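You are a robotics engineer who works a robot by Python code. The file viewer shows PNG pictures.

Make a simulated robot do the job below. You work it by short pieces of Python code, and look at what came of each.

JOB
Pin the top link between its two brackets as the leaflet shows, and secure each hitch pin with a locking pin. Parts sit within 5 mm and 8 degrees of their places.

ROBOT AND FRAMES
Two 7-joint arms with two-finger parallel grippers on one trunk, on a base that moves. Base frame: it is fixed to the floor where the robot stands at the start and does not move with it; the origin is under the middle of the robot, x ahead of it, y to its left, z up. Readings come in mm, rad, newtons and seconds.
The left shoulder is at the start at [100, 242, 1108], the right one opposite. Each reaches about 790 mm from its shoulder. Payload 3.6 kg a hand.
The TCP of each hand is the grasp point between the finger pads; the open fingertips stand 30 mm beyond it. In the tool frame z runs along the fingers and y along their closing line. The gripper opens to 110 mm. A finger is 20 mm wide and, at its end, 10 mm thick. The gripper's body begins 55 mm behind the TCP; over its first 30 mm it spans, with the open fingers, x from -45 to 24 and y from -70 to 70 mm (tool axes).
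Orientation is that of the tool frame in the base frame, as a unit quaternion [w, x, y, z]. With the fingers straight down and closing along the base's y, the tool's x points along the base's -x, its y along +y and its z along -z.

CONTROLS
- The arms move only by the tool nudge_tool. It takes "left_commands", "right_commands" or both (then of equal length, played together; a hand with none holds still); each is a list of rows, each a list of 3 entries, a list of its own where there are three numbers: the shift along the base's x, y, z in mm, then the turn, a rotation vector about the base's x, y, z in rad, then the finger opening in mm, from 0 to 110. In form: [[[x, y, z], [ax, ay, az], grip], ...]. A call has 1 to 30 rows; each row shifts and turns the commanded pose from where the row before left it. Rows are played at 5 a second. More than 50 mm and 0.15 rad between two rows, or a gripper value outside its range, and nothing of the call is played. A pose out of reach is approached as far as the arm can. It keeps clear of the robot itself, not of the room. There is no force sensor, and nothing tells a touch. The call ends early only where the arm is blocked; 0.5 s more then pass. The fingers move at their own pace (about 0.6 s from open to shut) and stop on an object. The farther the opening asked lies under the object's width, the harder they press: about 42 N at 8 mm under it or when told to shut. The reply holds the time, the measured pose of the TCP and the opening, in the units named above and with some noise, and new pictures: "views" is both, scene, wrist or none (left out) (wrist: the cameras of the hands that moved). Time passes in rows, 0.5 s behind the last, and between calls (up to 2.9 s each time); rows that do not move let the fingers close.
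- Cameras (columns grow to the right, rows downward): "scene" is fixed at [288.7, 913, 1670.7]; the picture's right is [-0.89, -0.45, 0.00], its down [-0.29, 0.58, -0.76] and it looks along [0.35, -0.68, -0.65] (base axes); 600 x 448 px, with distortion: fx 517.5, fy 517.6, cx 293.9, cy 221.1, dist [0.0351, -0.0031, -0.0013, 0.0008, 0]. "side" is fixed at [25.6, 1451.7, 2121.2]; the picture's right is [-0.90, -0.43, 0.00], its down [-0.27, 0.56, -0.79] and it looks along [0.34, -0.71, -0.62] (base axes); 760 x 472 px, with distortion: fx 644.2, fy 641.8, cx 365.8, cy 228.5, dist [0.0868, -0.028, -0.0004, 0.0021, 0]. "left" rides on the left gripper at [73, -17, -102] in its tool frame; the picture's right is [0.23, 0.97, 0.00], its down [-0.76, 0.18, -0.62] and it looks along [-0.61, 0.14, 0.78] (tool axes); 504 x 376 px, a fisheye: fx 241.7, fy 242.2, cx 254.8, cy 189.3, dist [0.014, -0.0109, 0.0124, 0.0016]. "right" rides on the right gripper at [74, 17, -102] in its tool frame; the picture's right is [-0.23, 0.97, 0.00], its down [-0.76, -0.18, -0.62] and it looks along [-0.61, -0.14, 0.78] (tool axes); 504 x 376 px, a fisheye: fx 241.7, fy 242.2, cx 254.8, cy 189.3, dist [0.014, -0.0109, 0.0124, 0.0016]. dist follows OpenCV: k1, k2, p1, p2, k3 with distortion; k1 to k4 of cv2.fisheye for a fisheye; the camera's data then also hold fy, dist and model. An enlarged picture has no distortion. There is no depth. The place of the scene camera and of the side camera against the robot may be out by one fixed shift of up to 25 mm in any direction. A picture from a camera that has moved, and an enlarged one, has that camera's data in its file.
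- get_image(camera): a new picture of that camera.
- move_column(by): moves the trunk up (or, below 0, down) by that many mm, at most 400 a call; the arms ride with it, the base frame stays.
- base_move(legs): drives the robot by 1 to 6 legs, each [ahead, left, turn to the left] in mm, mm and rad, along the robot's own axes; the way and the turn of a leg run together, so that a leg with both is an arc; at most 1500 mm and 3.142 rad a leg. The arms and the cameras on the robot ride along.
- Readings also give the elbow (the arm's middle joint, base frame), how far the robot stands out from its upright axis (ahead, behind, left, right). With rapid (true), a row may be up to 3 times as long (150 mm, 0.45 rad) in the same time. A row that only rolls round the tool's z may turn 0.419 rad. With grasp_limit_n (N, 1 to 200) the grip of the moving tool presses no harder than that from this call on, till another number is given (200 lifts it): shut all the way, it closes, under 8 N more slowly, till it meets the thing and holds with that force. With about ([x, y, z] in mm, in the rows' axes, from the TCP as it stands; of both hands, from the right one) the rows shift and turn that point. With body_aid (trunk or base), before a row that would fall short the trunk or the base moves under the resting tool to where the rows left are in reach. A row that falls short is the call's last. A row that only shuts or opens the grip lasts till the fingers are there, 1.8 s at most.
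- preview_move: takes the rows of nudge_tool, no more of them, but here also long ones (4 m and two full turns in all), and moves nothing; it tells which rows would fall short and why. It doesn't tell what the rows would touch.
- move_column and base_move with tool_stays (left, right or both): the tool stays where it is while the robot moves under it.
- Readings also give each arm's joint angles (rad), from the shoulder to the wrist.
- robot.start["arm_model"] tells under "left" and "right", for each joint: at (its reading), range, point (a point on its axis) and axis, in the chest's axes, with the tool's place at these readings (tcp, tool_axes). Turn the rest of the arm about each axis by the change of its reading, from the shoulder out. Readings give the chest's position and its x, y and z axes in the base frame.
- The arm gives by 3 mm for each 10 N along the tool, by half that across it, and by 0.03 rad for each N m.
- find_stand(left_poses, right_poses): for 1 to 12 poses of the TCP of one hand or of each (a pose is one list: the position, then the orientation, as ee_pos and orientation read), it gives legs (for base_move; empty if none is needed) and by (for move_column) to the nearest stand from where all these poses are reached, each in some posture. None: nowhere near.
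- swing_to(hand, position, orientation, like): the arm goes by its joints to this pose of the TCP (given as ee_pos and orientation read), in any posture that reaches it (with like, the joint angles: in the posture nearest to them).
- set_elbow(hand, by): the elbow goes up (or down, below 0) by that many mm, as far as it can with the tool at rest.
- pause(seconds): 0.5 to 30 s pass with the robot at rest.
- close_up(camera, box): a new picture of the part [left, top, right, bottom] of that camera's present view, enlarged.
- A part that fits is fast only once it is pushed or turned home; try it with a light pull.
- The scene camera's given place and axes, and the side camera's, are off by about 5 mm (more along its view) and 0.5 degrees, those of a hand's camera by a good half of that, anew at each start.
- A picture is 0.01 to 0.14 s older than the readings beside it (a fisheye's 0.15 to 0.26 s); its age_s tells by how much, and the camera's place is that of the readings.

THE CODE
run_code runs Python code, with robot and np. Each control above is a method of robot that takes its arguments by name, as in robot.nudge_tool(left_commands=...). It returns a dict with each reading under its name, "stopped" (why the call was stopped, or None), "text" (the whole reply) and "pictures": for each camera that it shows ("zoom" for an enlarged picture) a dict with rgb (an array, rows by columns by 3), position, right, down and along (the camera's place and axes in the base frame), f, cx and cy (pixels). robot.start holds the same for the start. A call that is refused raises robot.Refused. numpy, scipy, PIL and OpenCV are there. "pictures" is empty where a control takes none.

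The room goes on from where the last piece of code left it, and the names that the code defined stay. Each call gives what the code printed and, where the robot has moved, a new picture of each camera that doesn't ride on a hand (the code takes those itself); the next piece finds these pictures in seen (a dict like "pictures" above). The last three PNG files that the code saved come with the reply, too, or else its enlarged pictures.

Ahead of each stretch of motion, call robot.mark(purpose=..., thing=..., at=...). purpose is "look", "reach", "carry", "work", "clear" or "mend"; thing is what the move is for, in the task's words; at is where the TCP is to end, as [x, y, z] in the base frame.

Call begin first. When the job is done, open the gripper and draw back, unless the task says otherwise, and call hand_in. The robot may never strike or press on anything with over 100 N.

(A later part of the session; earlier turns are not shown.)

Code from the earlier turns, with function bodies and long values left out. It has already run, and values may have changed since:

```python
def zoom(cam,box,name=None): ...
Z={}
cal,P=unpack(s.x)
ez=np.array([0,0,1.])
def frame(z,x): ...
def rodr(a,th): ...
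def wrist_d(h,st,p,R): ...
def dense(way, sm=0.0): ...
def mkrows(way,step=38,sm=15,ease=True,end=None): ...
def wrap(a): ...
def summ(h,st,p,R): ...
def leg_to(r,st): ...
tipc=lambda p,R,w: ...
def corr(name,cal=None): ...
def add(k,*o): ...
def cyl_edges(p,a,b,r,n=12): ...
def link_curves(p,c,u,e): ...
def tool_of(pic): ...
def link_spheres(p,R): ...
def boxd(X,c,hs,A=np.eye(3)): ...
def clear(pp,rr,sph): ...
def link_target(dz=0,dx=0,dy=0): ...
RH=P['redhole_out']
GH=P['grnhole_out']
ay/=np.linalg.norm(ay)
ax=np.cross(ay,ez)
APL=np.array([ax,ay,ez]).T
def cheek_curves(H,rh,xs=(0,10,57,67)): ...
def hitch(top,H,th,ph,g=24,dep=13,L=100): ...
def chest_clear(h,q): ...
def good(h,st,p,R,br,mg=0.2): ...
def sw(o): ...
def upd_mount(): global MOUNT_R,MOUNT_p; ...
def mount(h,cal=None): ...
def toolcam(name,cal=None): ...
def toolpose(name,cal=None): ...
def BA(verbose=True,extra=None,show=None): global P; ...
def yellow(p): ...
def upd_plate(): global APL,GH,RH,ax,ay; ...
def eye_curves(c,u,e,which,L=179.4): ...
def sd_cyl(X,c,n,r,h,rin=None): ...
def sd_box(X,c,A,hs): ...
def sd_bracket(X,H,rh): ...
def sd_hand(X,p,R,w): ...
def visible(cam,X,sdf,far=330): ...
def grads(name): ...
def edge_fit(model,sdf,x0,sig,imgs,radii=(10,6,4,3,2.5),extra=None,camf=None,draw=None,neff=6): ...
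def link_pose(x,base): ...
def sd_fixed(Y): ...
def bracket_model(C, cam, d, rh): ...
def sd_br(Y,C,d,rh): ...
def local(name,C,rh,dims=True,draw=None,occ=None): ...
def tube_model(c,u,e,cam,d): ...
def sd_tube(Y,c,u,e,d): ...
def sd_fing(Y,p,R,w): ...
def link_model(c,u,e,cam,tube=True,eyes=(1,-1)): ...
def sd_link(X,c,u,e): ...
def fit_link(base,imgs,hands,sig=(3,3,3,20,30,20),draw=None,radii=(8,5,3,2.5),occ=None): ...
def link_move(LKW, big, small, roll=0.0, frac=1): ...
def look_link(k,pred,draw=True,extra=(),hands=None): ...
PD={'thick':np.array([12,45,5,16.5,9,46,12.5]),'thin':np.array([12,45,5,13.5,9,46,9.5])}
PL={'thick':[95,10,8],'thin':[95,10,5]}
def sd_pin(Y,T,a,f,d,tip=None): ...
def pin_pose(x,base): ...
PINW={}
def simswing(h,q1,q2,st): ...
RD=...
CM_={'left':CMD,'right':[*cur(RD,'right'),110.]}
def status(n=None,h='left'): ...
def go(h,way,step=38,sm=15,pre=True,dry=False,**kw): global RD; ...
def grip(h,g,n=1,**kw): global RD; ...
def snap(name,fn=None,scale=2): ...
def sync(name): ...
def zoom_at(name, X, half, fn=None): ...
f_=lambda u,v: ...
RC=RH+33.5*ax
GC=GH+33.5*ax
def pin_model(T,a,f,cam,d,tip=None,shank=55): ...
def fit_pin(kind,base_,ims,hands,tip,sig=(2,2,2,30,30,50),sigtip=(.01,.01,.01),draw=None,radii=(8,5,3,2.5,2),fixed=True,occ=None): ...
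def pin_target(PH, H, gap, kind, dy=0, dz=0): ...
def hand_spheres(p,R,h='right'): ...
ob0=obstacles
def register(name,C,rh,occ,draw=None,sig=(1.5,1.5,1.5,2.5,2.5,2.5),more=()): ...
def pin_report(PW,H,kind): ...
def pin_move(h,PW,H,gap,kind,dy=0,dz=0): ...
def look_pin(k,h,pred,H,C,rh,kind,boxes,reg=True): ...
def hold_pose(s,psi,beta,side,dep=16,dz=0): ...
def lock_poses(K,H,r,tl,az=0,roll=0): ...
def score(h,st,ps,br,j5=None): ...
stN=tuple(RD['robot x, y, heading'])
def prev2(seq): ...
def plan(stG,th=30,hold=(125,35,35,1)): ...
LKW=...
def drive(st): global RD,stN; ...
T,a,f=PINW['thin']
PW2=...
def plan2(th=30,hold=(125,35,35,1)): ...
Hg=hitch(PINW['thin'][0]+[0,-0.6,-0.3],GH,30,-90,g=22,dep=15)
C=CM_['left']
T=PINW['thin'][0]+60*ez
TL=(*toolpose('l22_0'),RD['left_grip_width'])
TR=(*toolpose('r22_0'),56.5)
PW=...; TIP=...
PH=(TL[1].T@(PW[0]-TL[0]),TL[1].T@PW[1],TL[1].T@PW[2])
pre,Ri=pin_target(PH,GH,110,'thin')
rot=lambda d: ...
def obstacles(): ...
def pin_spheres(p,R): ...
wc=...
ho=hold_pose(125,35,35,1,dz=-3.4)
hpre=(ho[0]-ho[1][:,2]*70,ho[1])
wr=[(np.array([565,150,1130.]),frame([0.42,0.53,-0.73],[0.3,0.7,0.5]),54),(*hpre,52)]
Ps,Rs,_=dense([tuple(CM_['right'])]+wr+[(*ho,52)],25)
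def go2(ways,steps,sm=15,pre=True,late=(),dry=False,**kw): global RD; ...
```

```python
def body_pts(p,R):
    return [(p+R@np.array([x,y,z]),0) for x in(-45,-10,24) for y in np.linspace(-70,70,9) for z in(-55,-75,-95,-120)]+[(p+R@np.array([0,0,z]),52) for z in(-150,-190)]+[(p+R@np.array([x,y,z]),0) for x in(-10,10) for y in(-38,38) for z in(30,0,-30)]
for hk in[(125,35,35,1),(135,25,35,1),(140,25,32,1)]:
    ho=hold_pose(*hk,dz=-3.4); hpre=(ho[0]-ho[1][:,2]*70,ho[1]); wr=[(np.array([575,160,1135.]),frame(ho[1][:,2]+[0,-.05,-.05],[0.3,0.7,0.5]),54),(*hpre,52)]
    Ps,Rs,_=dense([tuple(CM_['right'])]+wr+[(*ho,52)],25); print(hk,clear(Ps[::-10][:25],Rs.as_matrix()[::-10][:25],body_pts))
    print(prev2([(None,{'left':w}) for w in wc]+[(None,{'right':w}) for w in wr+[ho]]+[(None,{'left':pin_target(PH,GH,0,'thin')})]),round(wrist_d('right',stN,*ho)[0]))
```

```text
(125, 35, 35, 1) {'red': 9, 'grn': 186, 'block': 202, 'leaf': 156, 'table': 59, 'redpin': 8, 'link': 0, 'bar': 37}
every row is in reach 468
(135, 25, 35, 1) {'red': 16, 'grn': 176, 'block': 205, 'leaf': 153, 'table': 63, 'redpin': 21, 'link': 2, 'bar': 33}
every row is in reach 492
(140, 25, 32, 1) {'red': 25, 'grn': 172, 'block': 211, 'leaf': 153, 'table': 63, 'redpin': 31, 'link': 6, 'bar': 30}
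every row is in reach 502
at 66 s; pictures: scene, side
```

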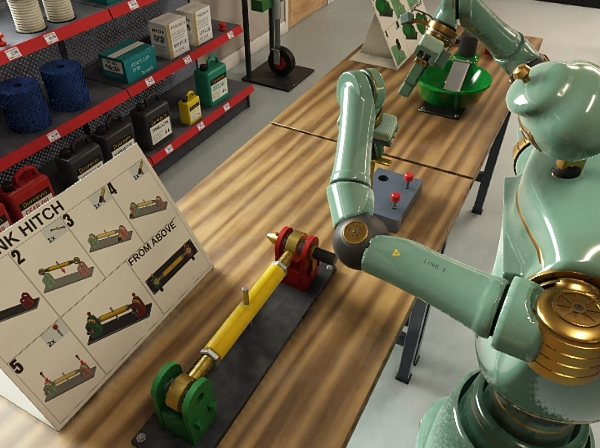

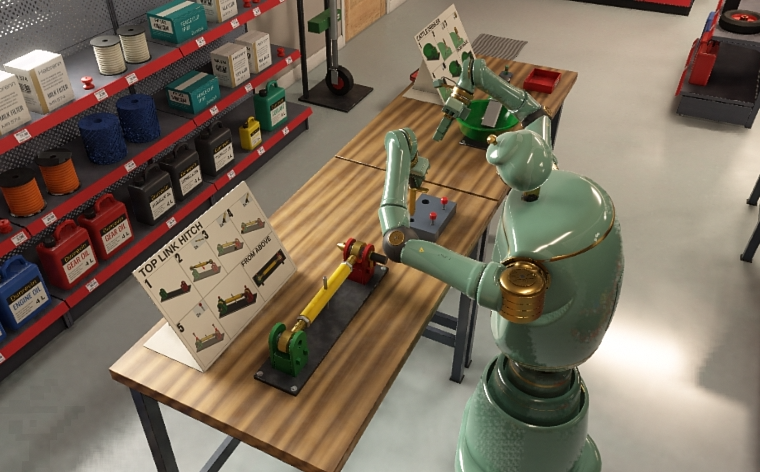

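```python
ho=hold_pose(140,25,32,1); dR=rodr(ax,-0.0187); ho=(RC+dR@(ho[0]-RC)-0.9*ez+0.2*ax,dR@ho[1]); hpre=(ho[0]-ho[1][:,2]*65,ho[1])
wr=[(np.array([580,170,1135.]),frame(ho[1][:,2]+[0,-.05,-.05],[0.3,0.7,0.5]),54),(*hpre,54)]
go2({'left':wc,'right':wr},{'left':35,'right':40},sm=25,late=('right',))
snap('l23_0','a.png'); snap('r23_0','b.png');
```

```text
left rows 23 t 71.4 stopped None tcp [456.2 617.6 979.6] -cmd [-0.39  0.63 -0.82] rot(mrad) [1.73 6.26 9.46] grip 22.8
 q [-0.049, 0.593, 0.841, 1.911, -1.501, 1.461, 0.105] elbow [92.4, 543.6, 864.5] chest [190.4, 121.4, 1110.5]
right rows 23 t 71.4 stopped None tcp [ 602.8  347.1 1036.3] -cmd [-0.58  1.99 -2.01] rot(mrad) [-0.1   3.64  3.16] grip 54.0
 q [1.777, -0.019, -1.299, 1.564, 1.555, -1.623, -2.602] elbow [551.0, -26.8, 1107.7] chest [190.4, 121.4, 1110.5]
at 71 s; pictures: scene, side, a.png, b.png
```

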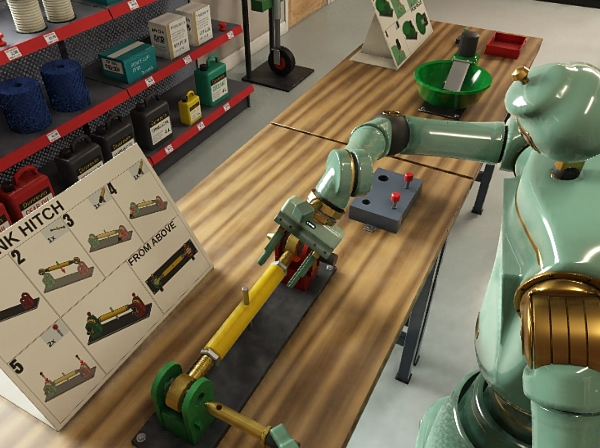

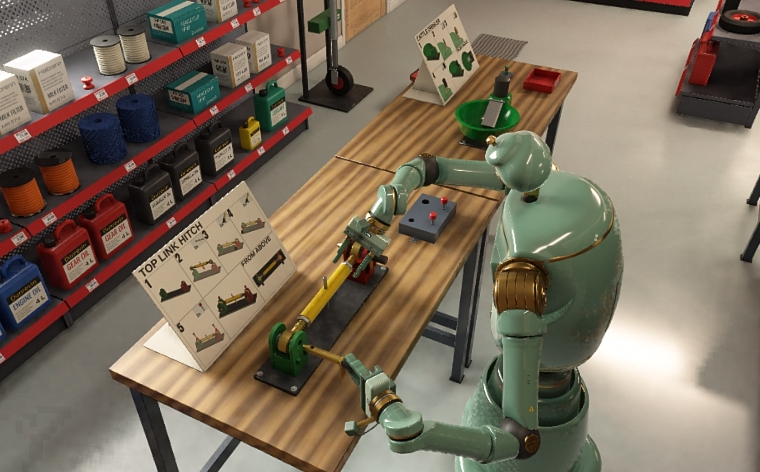

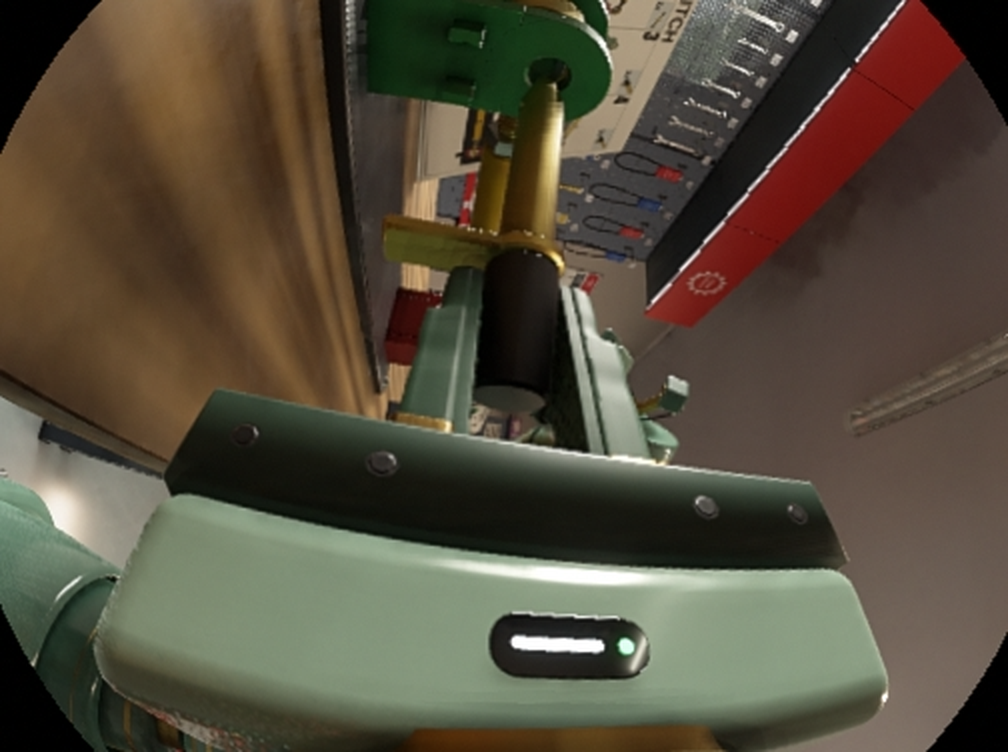

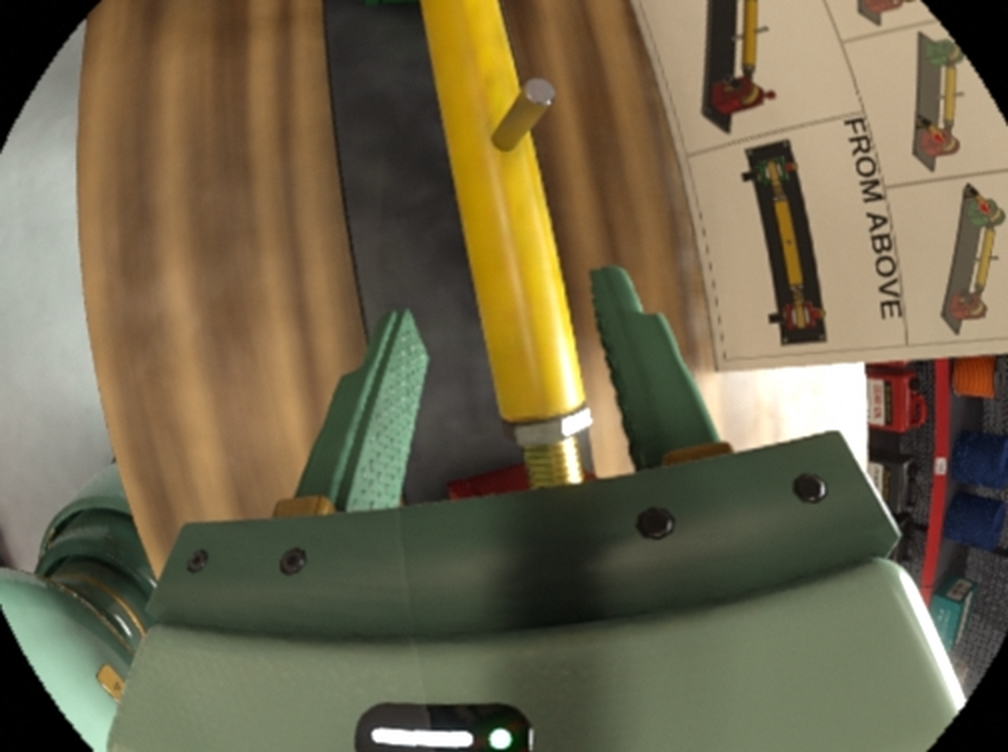

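```python
upd_mount()
Z['r23_t']=zoom('right',[195,5,325,225]); Z['s23_g']=zoom('scene',[140,350,280,448]); Z['d23_g']=zoom('side',[258,312,362,385]); Z['s23_t']=zoom('scene',[195,240,305,370])
TL=(*toolpose('l23_0'),22.8); TR=(*toolpose('r23_0'),54)
PW=(TL[0]+TL[1]@PH[0],TL[1]@PH[1],TL[1]@PH[2])
LKW=fit_link(LKW,['s23_t','s23_g','d23_g'],{'left':TL,'right':TR},sig=(1,.3,.7,3,10,4),radii=(6,4,3,2),draw={'s23_g':'a.png'})
L2=fit_link(LKW,['r23_t'],{'right':TR},sig=(1.5,1.5,1.5,.5,5,.5),radii=(10,5,3,2),draw={'r23_t':'b.png'})
sync('r23_0'); print('tube offset along closing axis: fixed cams',((LKW[0]+39*LKW[1])-ho[0])@ho[1][:,1],'hand cam',((L2[0]+39*L2[1])-ho[0])@ho[1][:,1])
Z['r23_leaf']=zoom('right',[345,0,504,180],'c.png')
```

```text
{'s23_t': (234, 0.3), 's23_g': (116, 0.48), 'd23_g': (134, 0.52)}
big [ 1.13 -0.29 -1.38] small [ 0.2  -0.33 -8.16] e [-1000.    -2.    -2.] sd [0.21 0.22 0.38 1.58 4.66 0.98]
{'r23_t': (151, 0.27)}
big [ 1.3  0.4 -2.1] small [ 0.35  0.36 -8.89] e [-1000.    -3.    -4.] sd [0.29 0.43 0.75 0.5  3.76 0.49]
sync right [-0.52  1.75 -0.82] [0.98 6.89 3.84]
tube offset along closing axis: fixed cams 0.31224663582569917 hand cam 0.16050526803940432
at 71 s; pictures: a.png, b.png, c.png
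```

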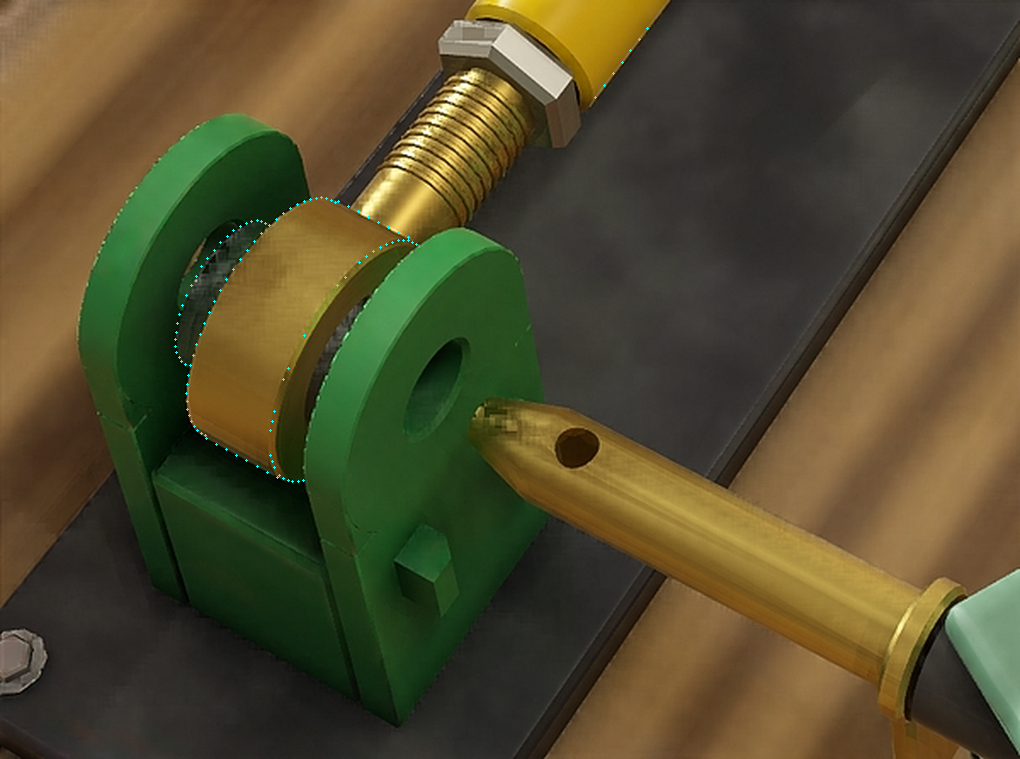

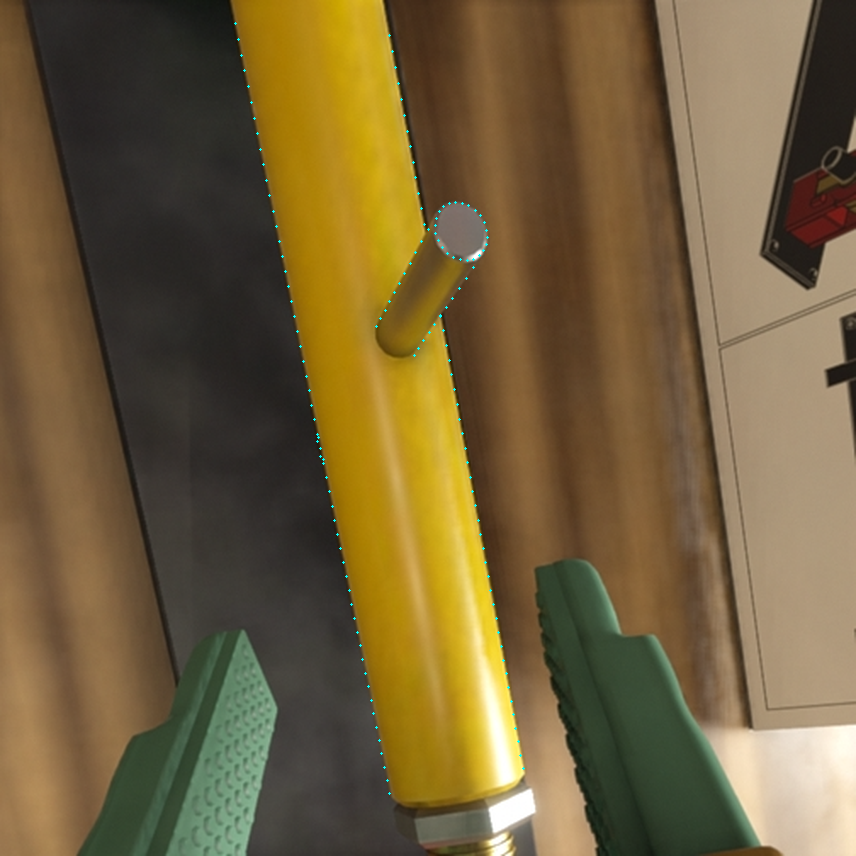

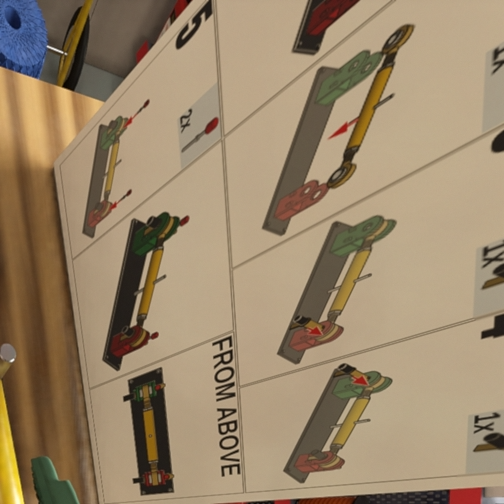

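```python
robot.mark(purpose='reach',thing='top link',at=[float(a) for a in ho[0]])
go('right',[(ho[0]+0.2*ho[1][:,1],ho[1],52)],step=22)
grip('right',0)
C=CM_['right']; dR=rodr(ax,0.0205); p=RC+dR@(C[0]-RC)+2.0*ez
robot.mark(purpose='work',thing='top link',at=[float(a) for a in p])
go('right',[(p,dR@C[1],0)],step=3)
def look_green(k,predL,predP):
    snap(f'l{k}_0'); snap(f'r{k}_0'); Z[f's{k}_g']=zoom('scene',[140,350,280,448]); Z[f'd{k}_g']=zoom('side',[258,312,362,385]); Z[f's{k}_t']=zoom('scene',[190,270,275,380])
    zoom_at(f'l{k}_b',[GH+30*ez,GH-60*ez+30*ay,GH-60*ez-30*ay,GH+67*ax+30*ay,predP[0]+50*predP[1]],8); Z[f'l{k}_p']=zoom('left',[180,25,320,215])
    TL=(*toolpose(f'l{k}_0'),22.8); TR=(*toolpose(f'r{k}_0'),33.4)
    register(f'l{k}_b',GC,10.4,lambda Y:np.minimum(np.minimum(sd_pin(Y,*predP,PD['thin'],PL['thin'])-1.5,sd_link(Y,*predL)-1),sd_fing(Y,*TL)-2),draw='c.png')
    TL=(*toolpose(f'l{k}_0'),22.8); Hs={'left':TL,'right':TR}
    Pw,_=fit_pin('thin',predP,[f'l{k}_p',f's{k}_g',f'd{k}_g'],Hs,PL['thin'],sig=(2,1.5,1.5,15,15,15),draw={f'l{k}_p':'b.png'},occ=lambda Y:sd_link(Y,*predL)); pin_report(Pw,GH,'thin')
    Lw=fit_link(predL,[f's{k}_g',f'd{k}_g',f's{k}_t',f'l{k}_b'],Hs,sig=(1,.5,2,12,10,4),radii=(12,8,4,3,2),draw={f's{k}_g':'a.png'},occ=lambda Y:sd_pin(Y,*Pw,PD['thin'],PL['thin']))
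    return Lw,Pw
c,u,e=LKW; LKW,PW=look_green(24,(RC+dR@(c-RC),dR@u,dR@e),PW)
```

```text
right rows 4 t 72.7 stopped None tcp [627.5 377.  987.6] -cmd [-0.39 -0.87 -0.2 ] rot(mrad) [ -5.37 -11.28  -3.6 ] grip 51.9
 q [1.686, -0.11, -1.344, 1.377, 1.405, -1.496, -2.733] elbow [541.3, -1.6, 1080.8] chest [190.3, 121.4, 1110.5]
right rows None t 73.8 stopped None tcp [627.5 376.4 988.1] -cmd [-0.39 -1.47  0.3 ] rot(mrad) [ -5.37 -11.28  -3.6 ] grip 33.1
 q [1.684, -0.11, -1.344, 1.374, 1.405, -1.494, -2.738] elbow [539.5, -3.0, 1079.1] chest [189.1, 120.8, 1110.9]
right rows 4 t 74.7 stopped None tcp [628.  375.5 987.7] -cmd [ 0.12 -2.19 -4.82] rot(mrad) [-23.99  -8.46  -5.7 ] grip 33.1
 q [1.686, -0.11, -1.344, 1.377, 1.403, -1.494, -2.731] elbow [541.1, -3.0, 1081.4] chest [191.4, 122.1, 1111.7]
{'l24_b': (127, 0.48)}
nuisance l24 [-1.34 -0.85 -0.12  0.08 -0.77 -0.5 ] [0.84 0.58 0.59 2.27 2.07 2.23]
{'l24_p': (245, 0.52), 's24_g': (155, 0.47), 'd24_g': (203, 0.65)}
x [-1.58 -0.13 -0.11  0.83 -3.46 -1.92  0.    0.    0.  ] sd [0.1  0.14 0.1  7.65 1.98 2.18 0.01 0.01 0.01]
collar [-111.22   -0.52   -1.14] tip [-12.72   0.18  -1.33] flag roll(mrad) 2
{'s24_g': (121, 0.42), 'd24_g': (132, 0.52), 's24_t': (172, 0.26), 'l24_b': (70, 0.52)}
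big [ 1.39  0.46 -1.09] small [ 1.53  0.42 -7.72] e [-1000.     0.    -2.] sd [0.17 0.13 0.29 1.99 4.06 1.15]
at 75 s; pictures: scene, side, c.png, b.png, a.png
```

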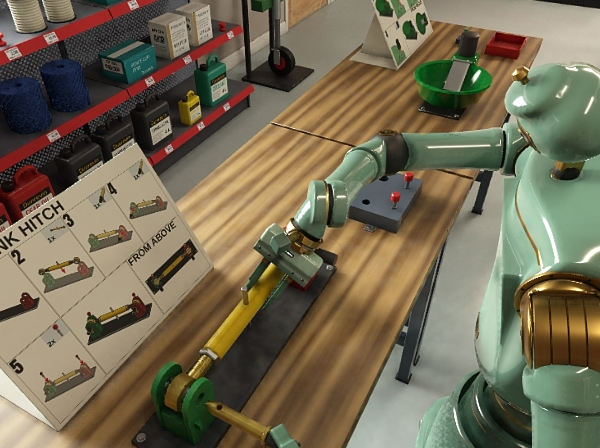

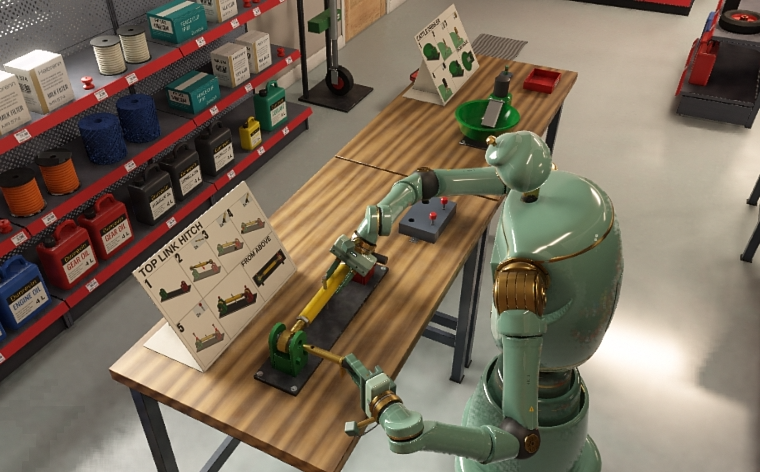

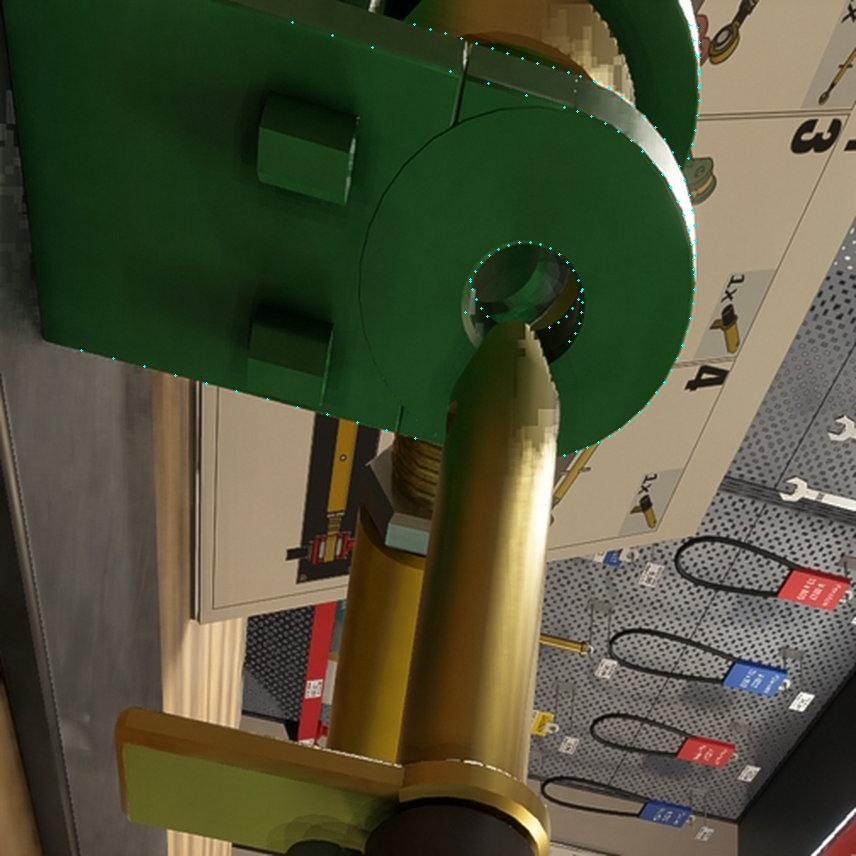

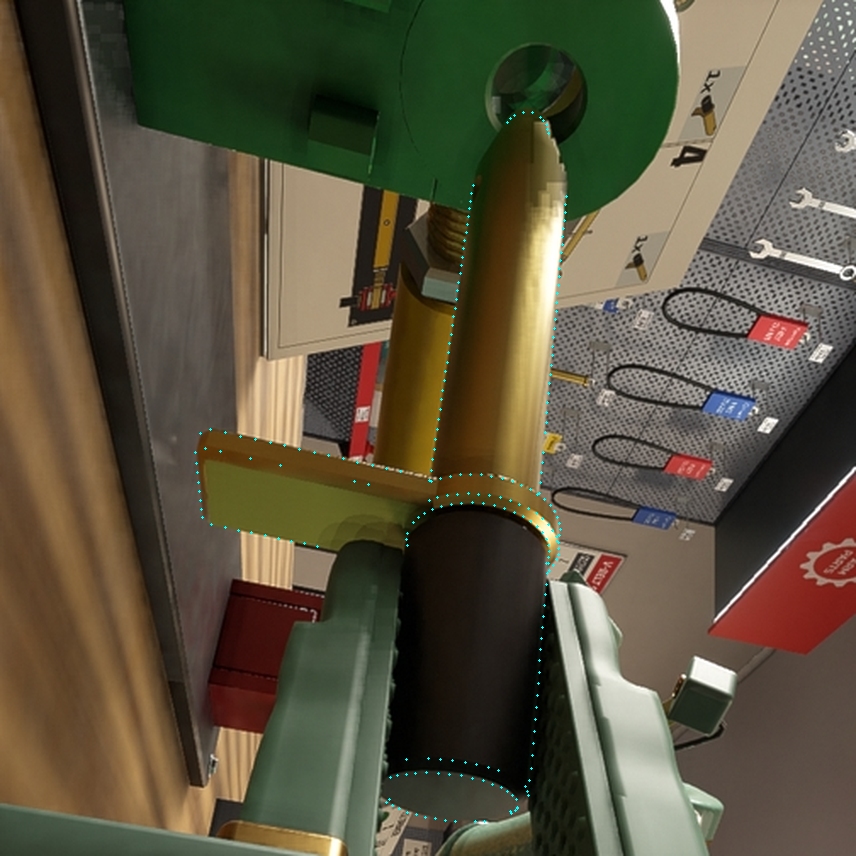

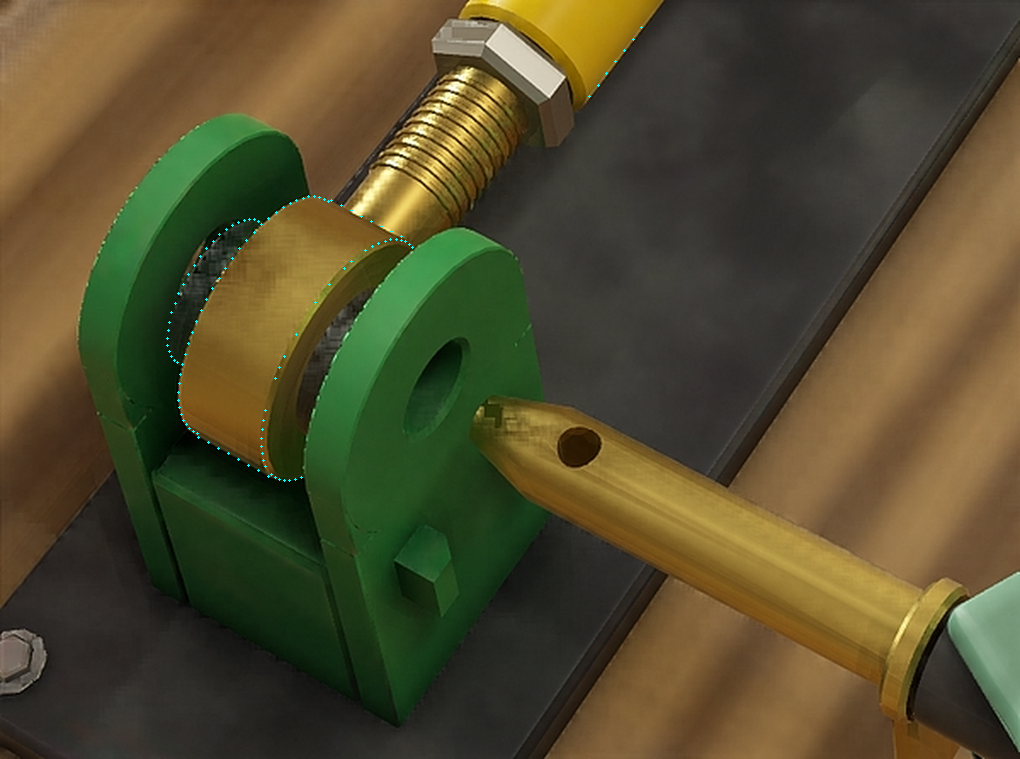

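```python
C=CM_['right']; dR=rodr(ax,0.015); p=RC+dR@(C[0]-RC)+0.9*ez-0.9*ax
go('right',[(p,dR@C[1],0)],step=3)
c,u,e=LKW; LKW,PW=look_green(25,(RC+dR@(c-RC)-0.7*ax,dR@u,dR@e),PW)
```

```text
right rows 2 t 75.5 stopped None tcp [627.9 375.6 988.1] -cmd [ 0.93 -1.92 -7.31] rot(mrad) [-21.81  -4.39  -3.91] grip 32.9
 q [1.679, -0.101, -1.339, 1.389, 1.396, -1.482, -2.731] elbow [538.9, -6.2, 1075.1] chest [191.9, 122.6, 1111.7]
{'l25_b': (133, 0.49)}
nuisance l25 [-1.08 -1.62 -0.74  0.66 -0.76 -0.75] [0.83 0.58 0.58 2.27 2.08 2.22]
{'l25_p': (246, 0.47), 's25_g': (180, 0.53), 'd25_g': (207, 0.65)}
x [ 0.47  0.49 -0.45  4.9   1.24 -3.16 -0.    0.   -0.  ] sd [0.09 0.13 0.1  7.2  1.85 2.03 0.01 0.01 0.01]
collar [-110.75   -0.1    -1.62] tip [-12.25   0.28  -1.93] flag roll(mrad) 7
{'s25_g': (127, 0.44), 'd25_g': (135, 0.55), 's25_t': (186, 0.3), 'l25_b': (65, 0.63)}
big [ 1.13  0.88 -0.5 ] small [ 1.32  0.84 -7.5 ] e [-1000.     1.     4.] sd [0.17 0.14 0.31 2.16 4.27 1.21]
at 76 s; pictures: scene, side, c.png, b.png, a.png
```

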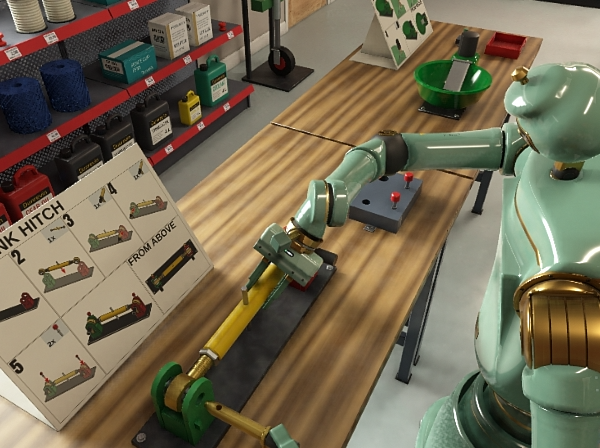

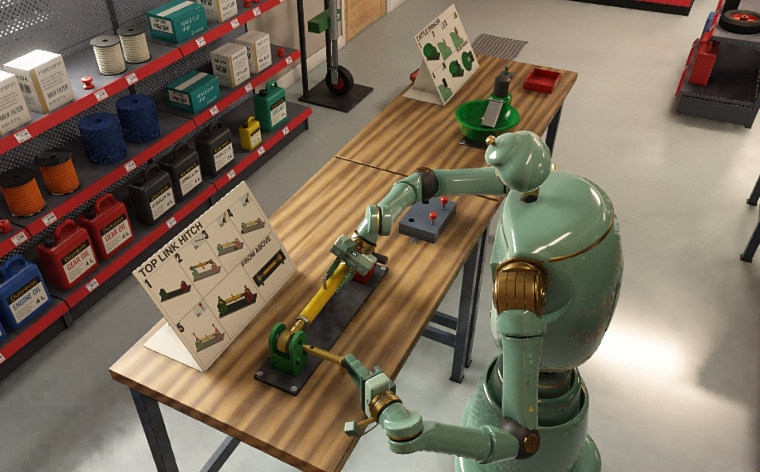

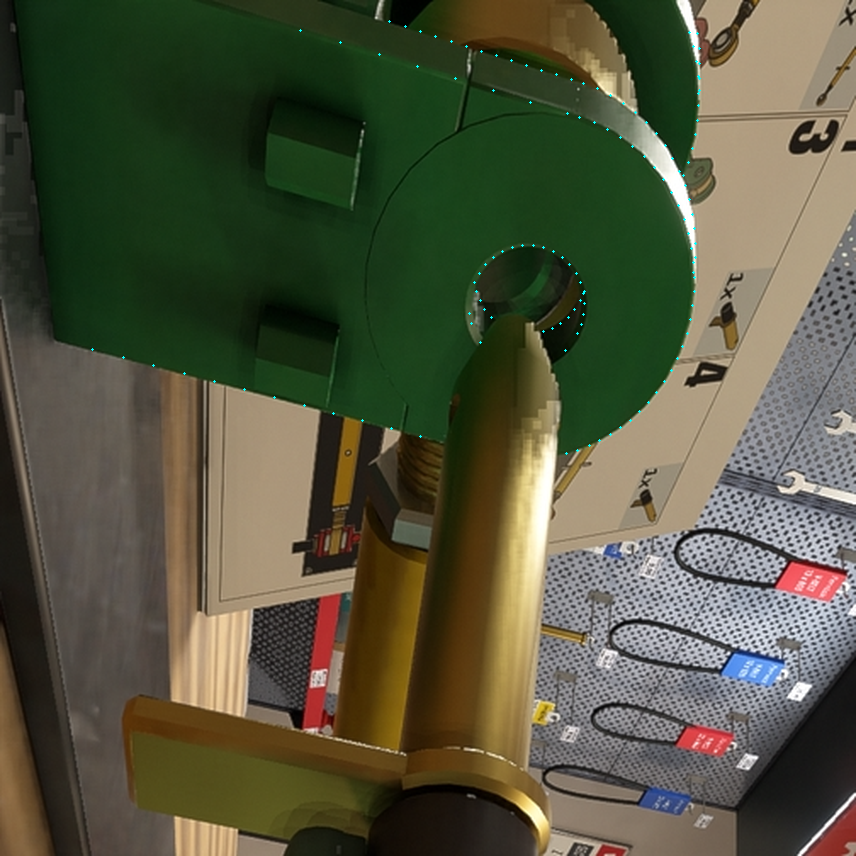

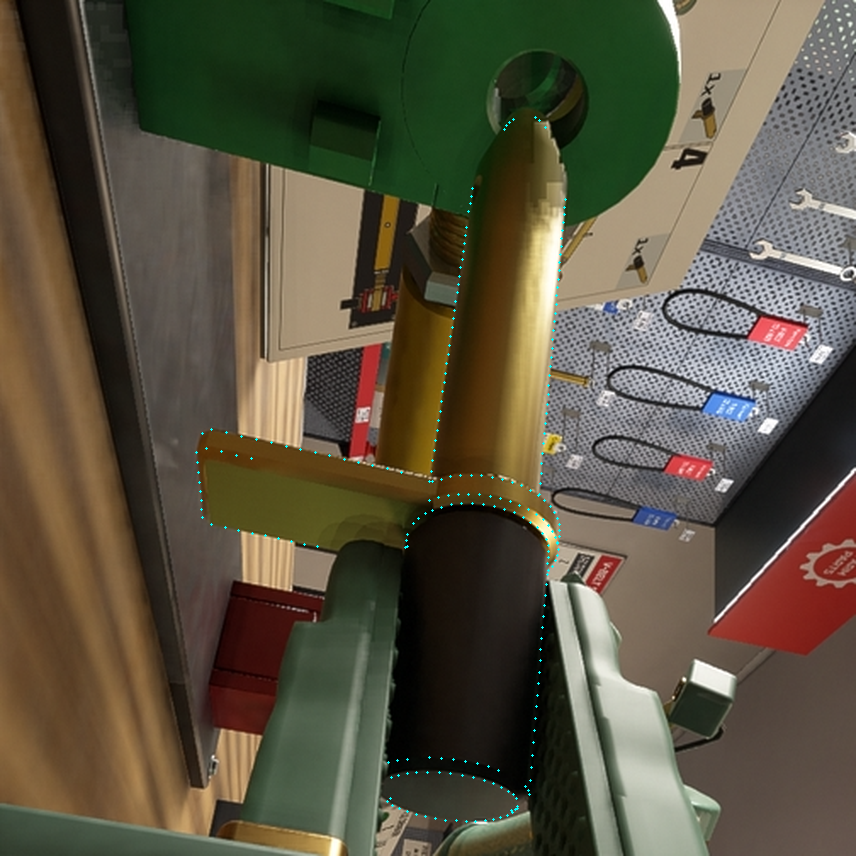

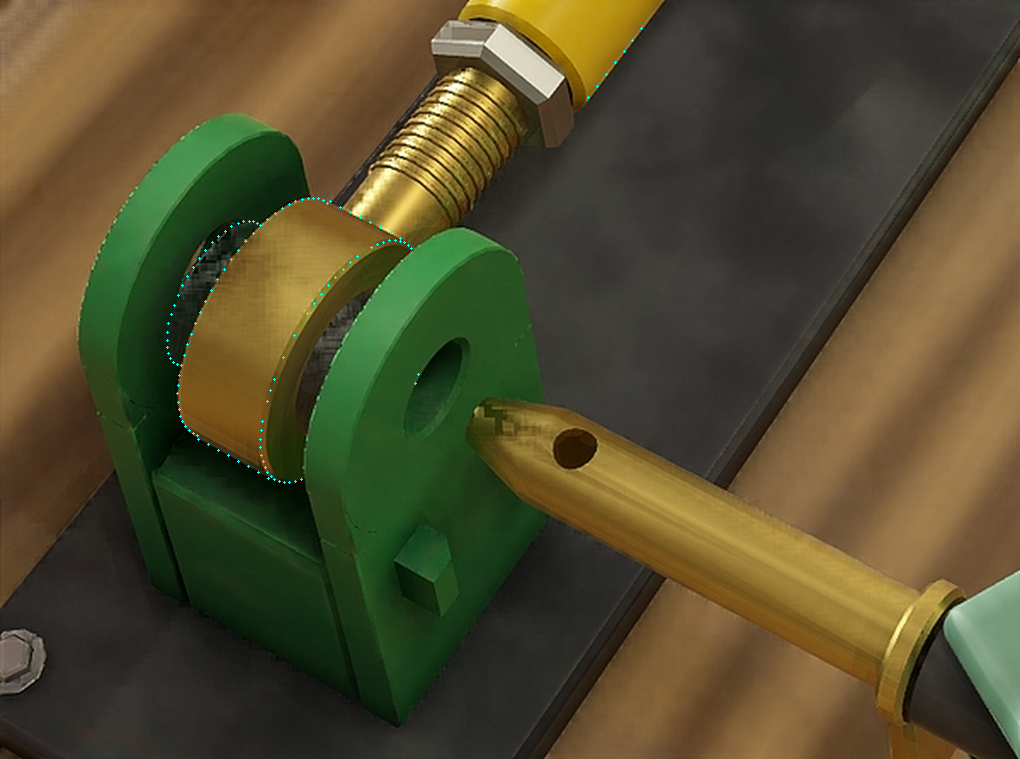

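```python
C=CM_['right']; dR=rodr(ax,0.008); p=C[0]+5*ez-0.4*ax
go('right',[(p,dR@C[1],0)],step=3)
c,u,e=LKW; dR=rodr(ax,0.008); LKW,PW=look_green(26,(RC+dR@(c-RC)+0.8*ez,dR@u,dR@e),PW)
```

```text
right rows 2 t 76.4 stopped None tcp [627.7 378.  990.4] -cmd [  1.13   0.47 -10.01] rot(mrad) [-18.29   5.17  -3.07] grip 32.9
 q [1.679, -0.096, -1.332, 1.393, 1.396, -1.475, -2.733] elbow [540.3, -7.8, 1076.5] chest [190.5, 121.9, 1111.6]
{'l26_b': (131, 0.51)}
nuisance l26 [-0.43 -1.74  0.19  0.35 -0.51 -0.82] [0.83 0.58 0.58 2.28 2.06 2.21]
{'l26_p': (191, 0.58), 's26_g': (157, 0.31), 'd26_g': (201, 0.5)}
x [-0.09  0.48  0.83 16.43  0.67  1.95 -0.    0.   -0.  ] sd [0.1  0.15 0.11 8.32 1.96 2.26 0.01 0.01 0.01]
collar [-110.83    0.43   -0.81] tip [-12.34   1.    -1.17] flag roll(mrad) 23
{'s26_g': (125, 0.55), 'd26_g': (137, 0.71), 's26_t': (170, 0.32), 'l26_b': (66, 0.47)}
big [0.53 0.95 1.3 ] small [ 1.5   0.93 -4.1 ] e [-1000.     3.    11.] sd [0.18 0.12 0.32 2.1  4.35 1.23]
at 76 s; pictures: scene, side, c.png, b.png, a.png
```

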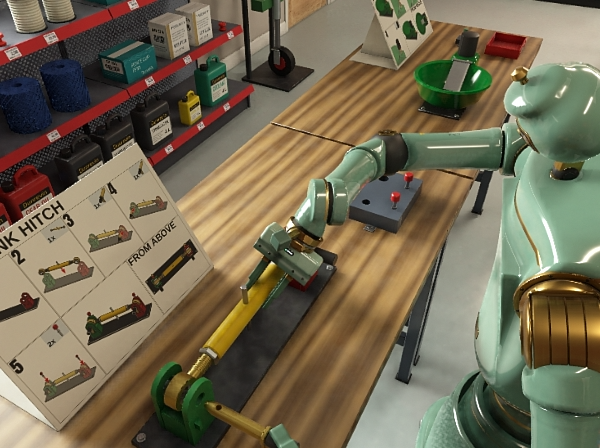

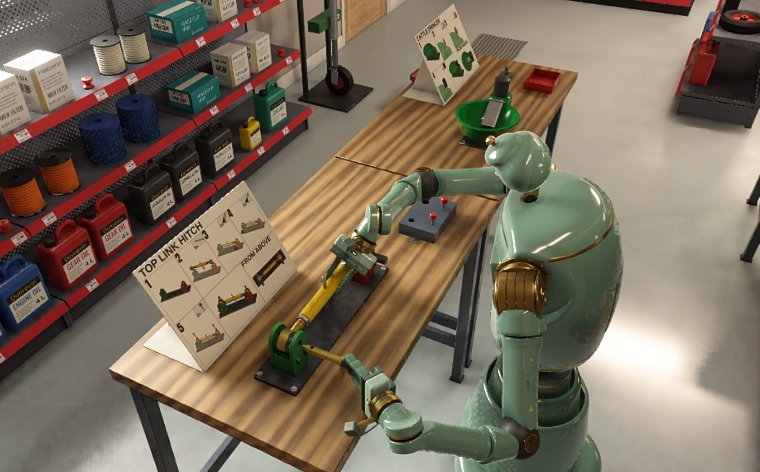

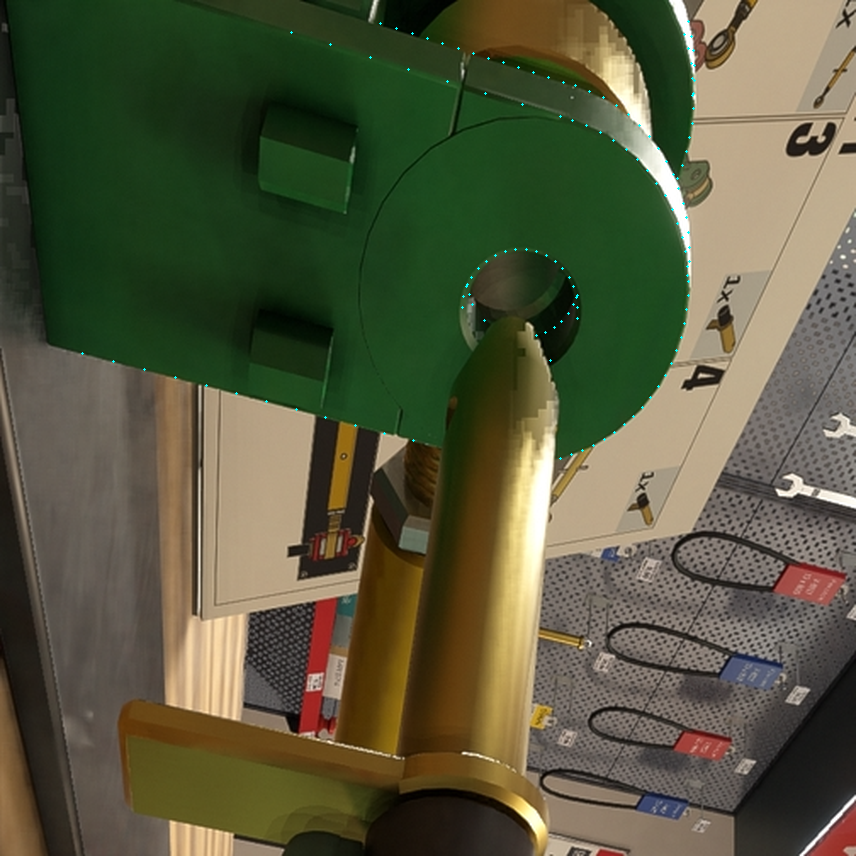

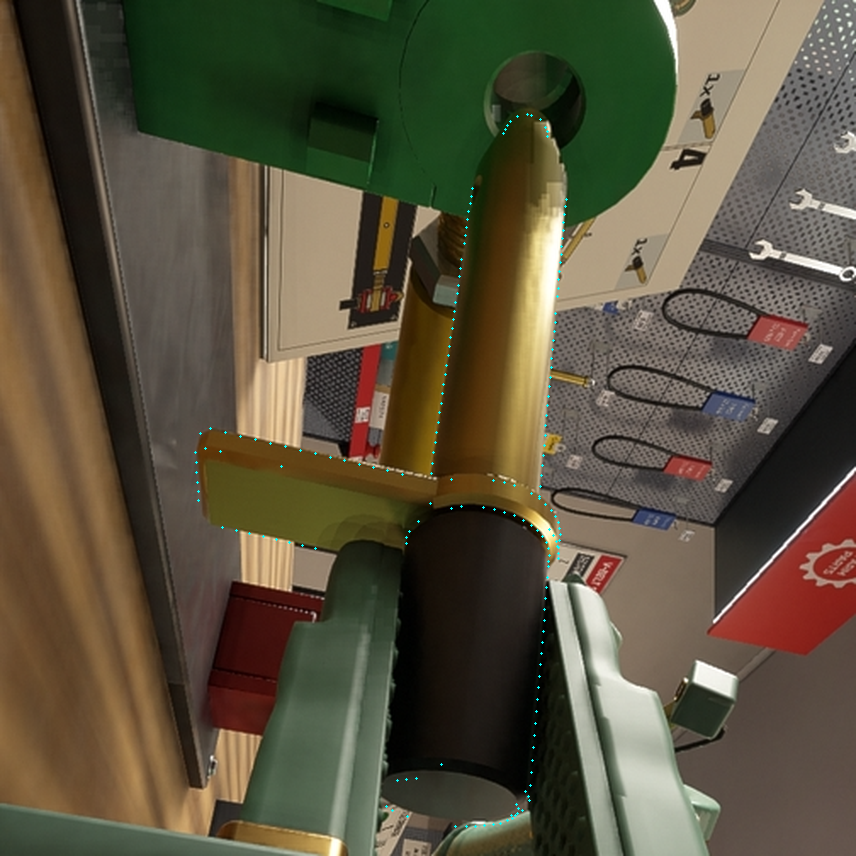

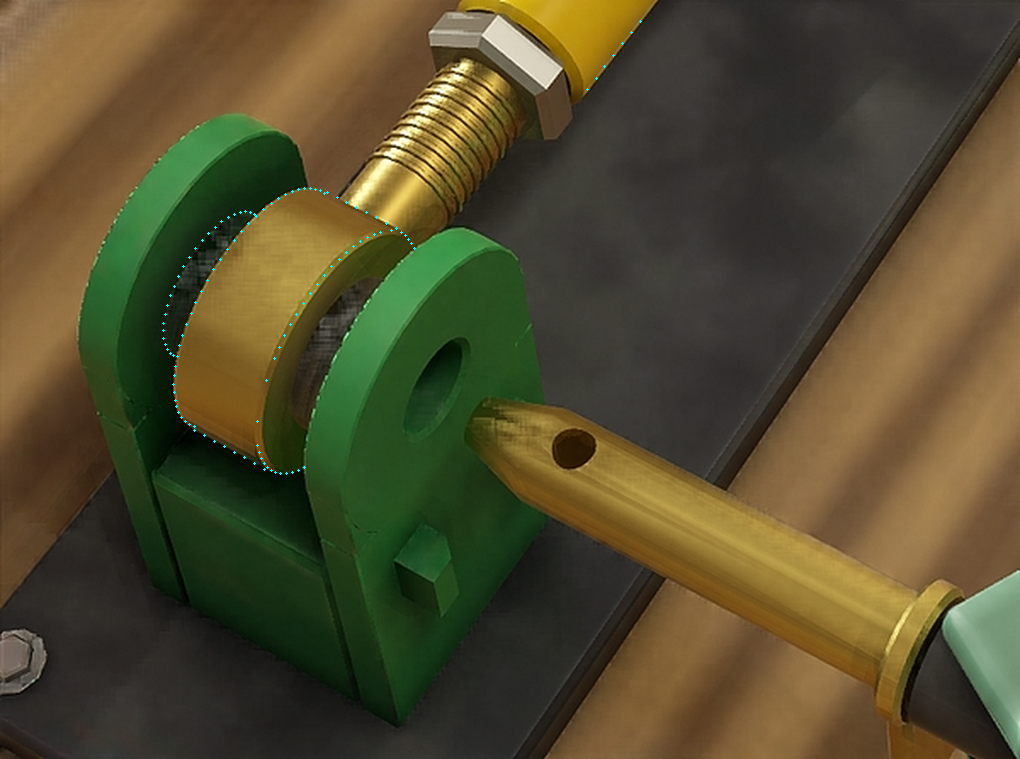

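```python
C=CM_['right']; dR=rodr(ax,0.008); p=C[0]+1.6*ez-0.5*ay
T,a,f=PW; f=np.array([f@ax*ax[0],f@ax*ax[1],f[2]])+0.008*ay; PWa=(T-0.2*ay-0.2*ez,a,f/np.linalg.norm(f))
pa,Ra,predP=pin_move('left',PWa,GH,91.5,'thin')
robot.mark(purpose='work',thing='thin hitch pin',at=[float(a) for a in pin_move('left',PWa,GH,0,'thin')[0]])
go2({'right':[(p,dR@C[1],0)],'left':[(pa,Ra,0)]},{'right':3,'left':9})
c,u,e=LKW; dR=rodr(ax,0.0105); LKW,PW=look_green(27,(RC+dR@(c-RC),dR@u,dR@e),predP)
```

```text
right rows 4 t 77.7 stopped None tcp [628.  376.9 992.8] -cmd [ 1.44 -0.13 -9.21] rot(mrad) [-17.23  -0.81  -1.34] grip 32.9
 q [1.677, -0.091, -1.33, 1.403, 1.388, -1.466, -2.731] elbow [541.6, -7.3, 1078.8] chest [190.6, 121.9, 1111.7]
left rows 4 t 77.7 stopped None tcp [476.5 617.3 979.2] -cmd [ 0.55  0.92 -2.02] rot(mrad) [-1.02 -2.71  5.8 ] grip 22.8
 q [0.01, 0.613, 0.78, 1.871, -1.501, 1.435, 0.105] elbow [105.8, 553.6, 864.3] chest [190.6, 121.9, 1111.7]
{'l27_b': (136, 0.51)}
nuisance l27 [-1.26  0.16  0.17  0.2  -1.08  0.12] [0.76 0.55 0.55 2.24 2.03 2.13]
{'l27_p': (252, 0.5), 's27_g': (176, 0.49), 'd27_g': (195, 0.5)}
x [ 0.31  0.72 -0.19  2.14 -4.2  -1.04  0.    0.    0.  ] sd [0.09 0.13 0.09 7.2  1.82 1.97 0.01 0.01 0.01]
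collar [-91.19   0.7   -0.09] tip [7.31 0.59 0.33] flag roll(mrad) 2
{'s27_g': (122, 0.53), 'd27_g': (131, 0.53), 's27_t': (185, 0.34), 'l27_b': (77, 0.55)}
big [0.45 1.09 1.26] small [1.36 1.11 0.45] e [-1000.     3.    17.] sd [0.18 0.09 0.32 1.99 4.07 1.15]
at 78 s; pictures: scene, side, c.png, b.png, a.png
```

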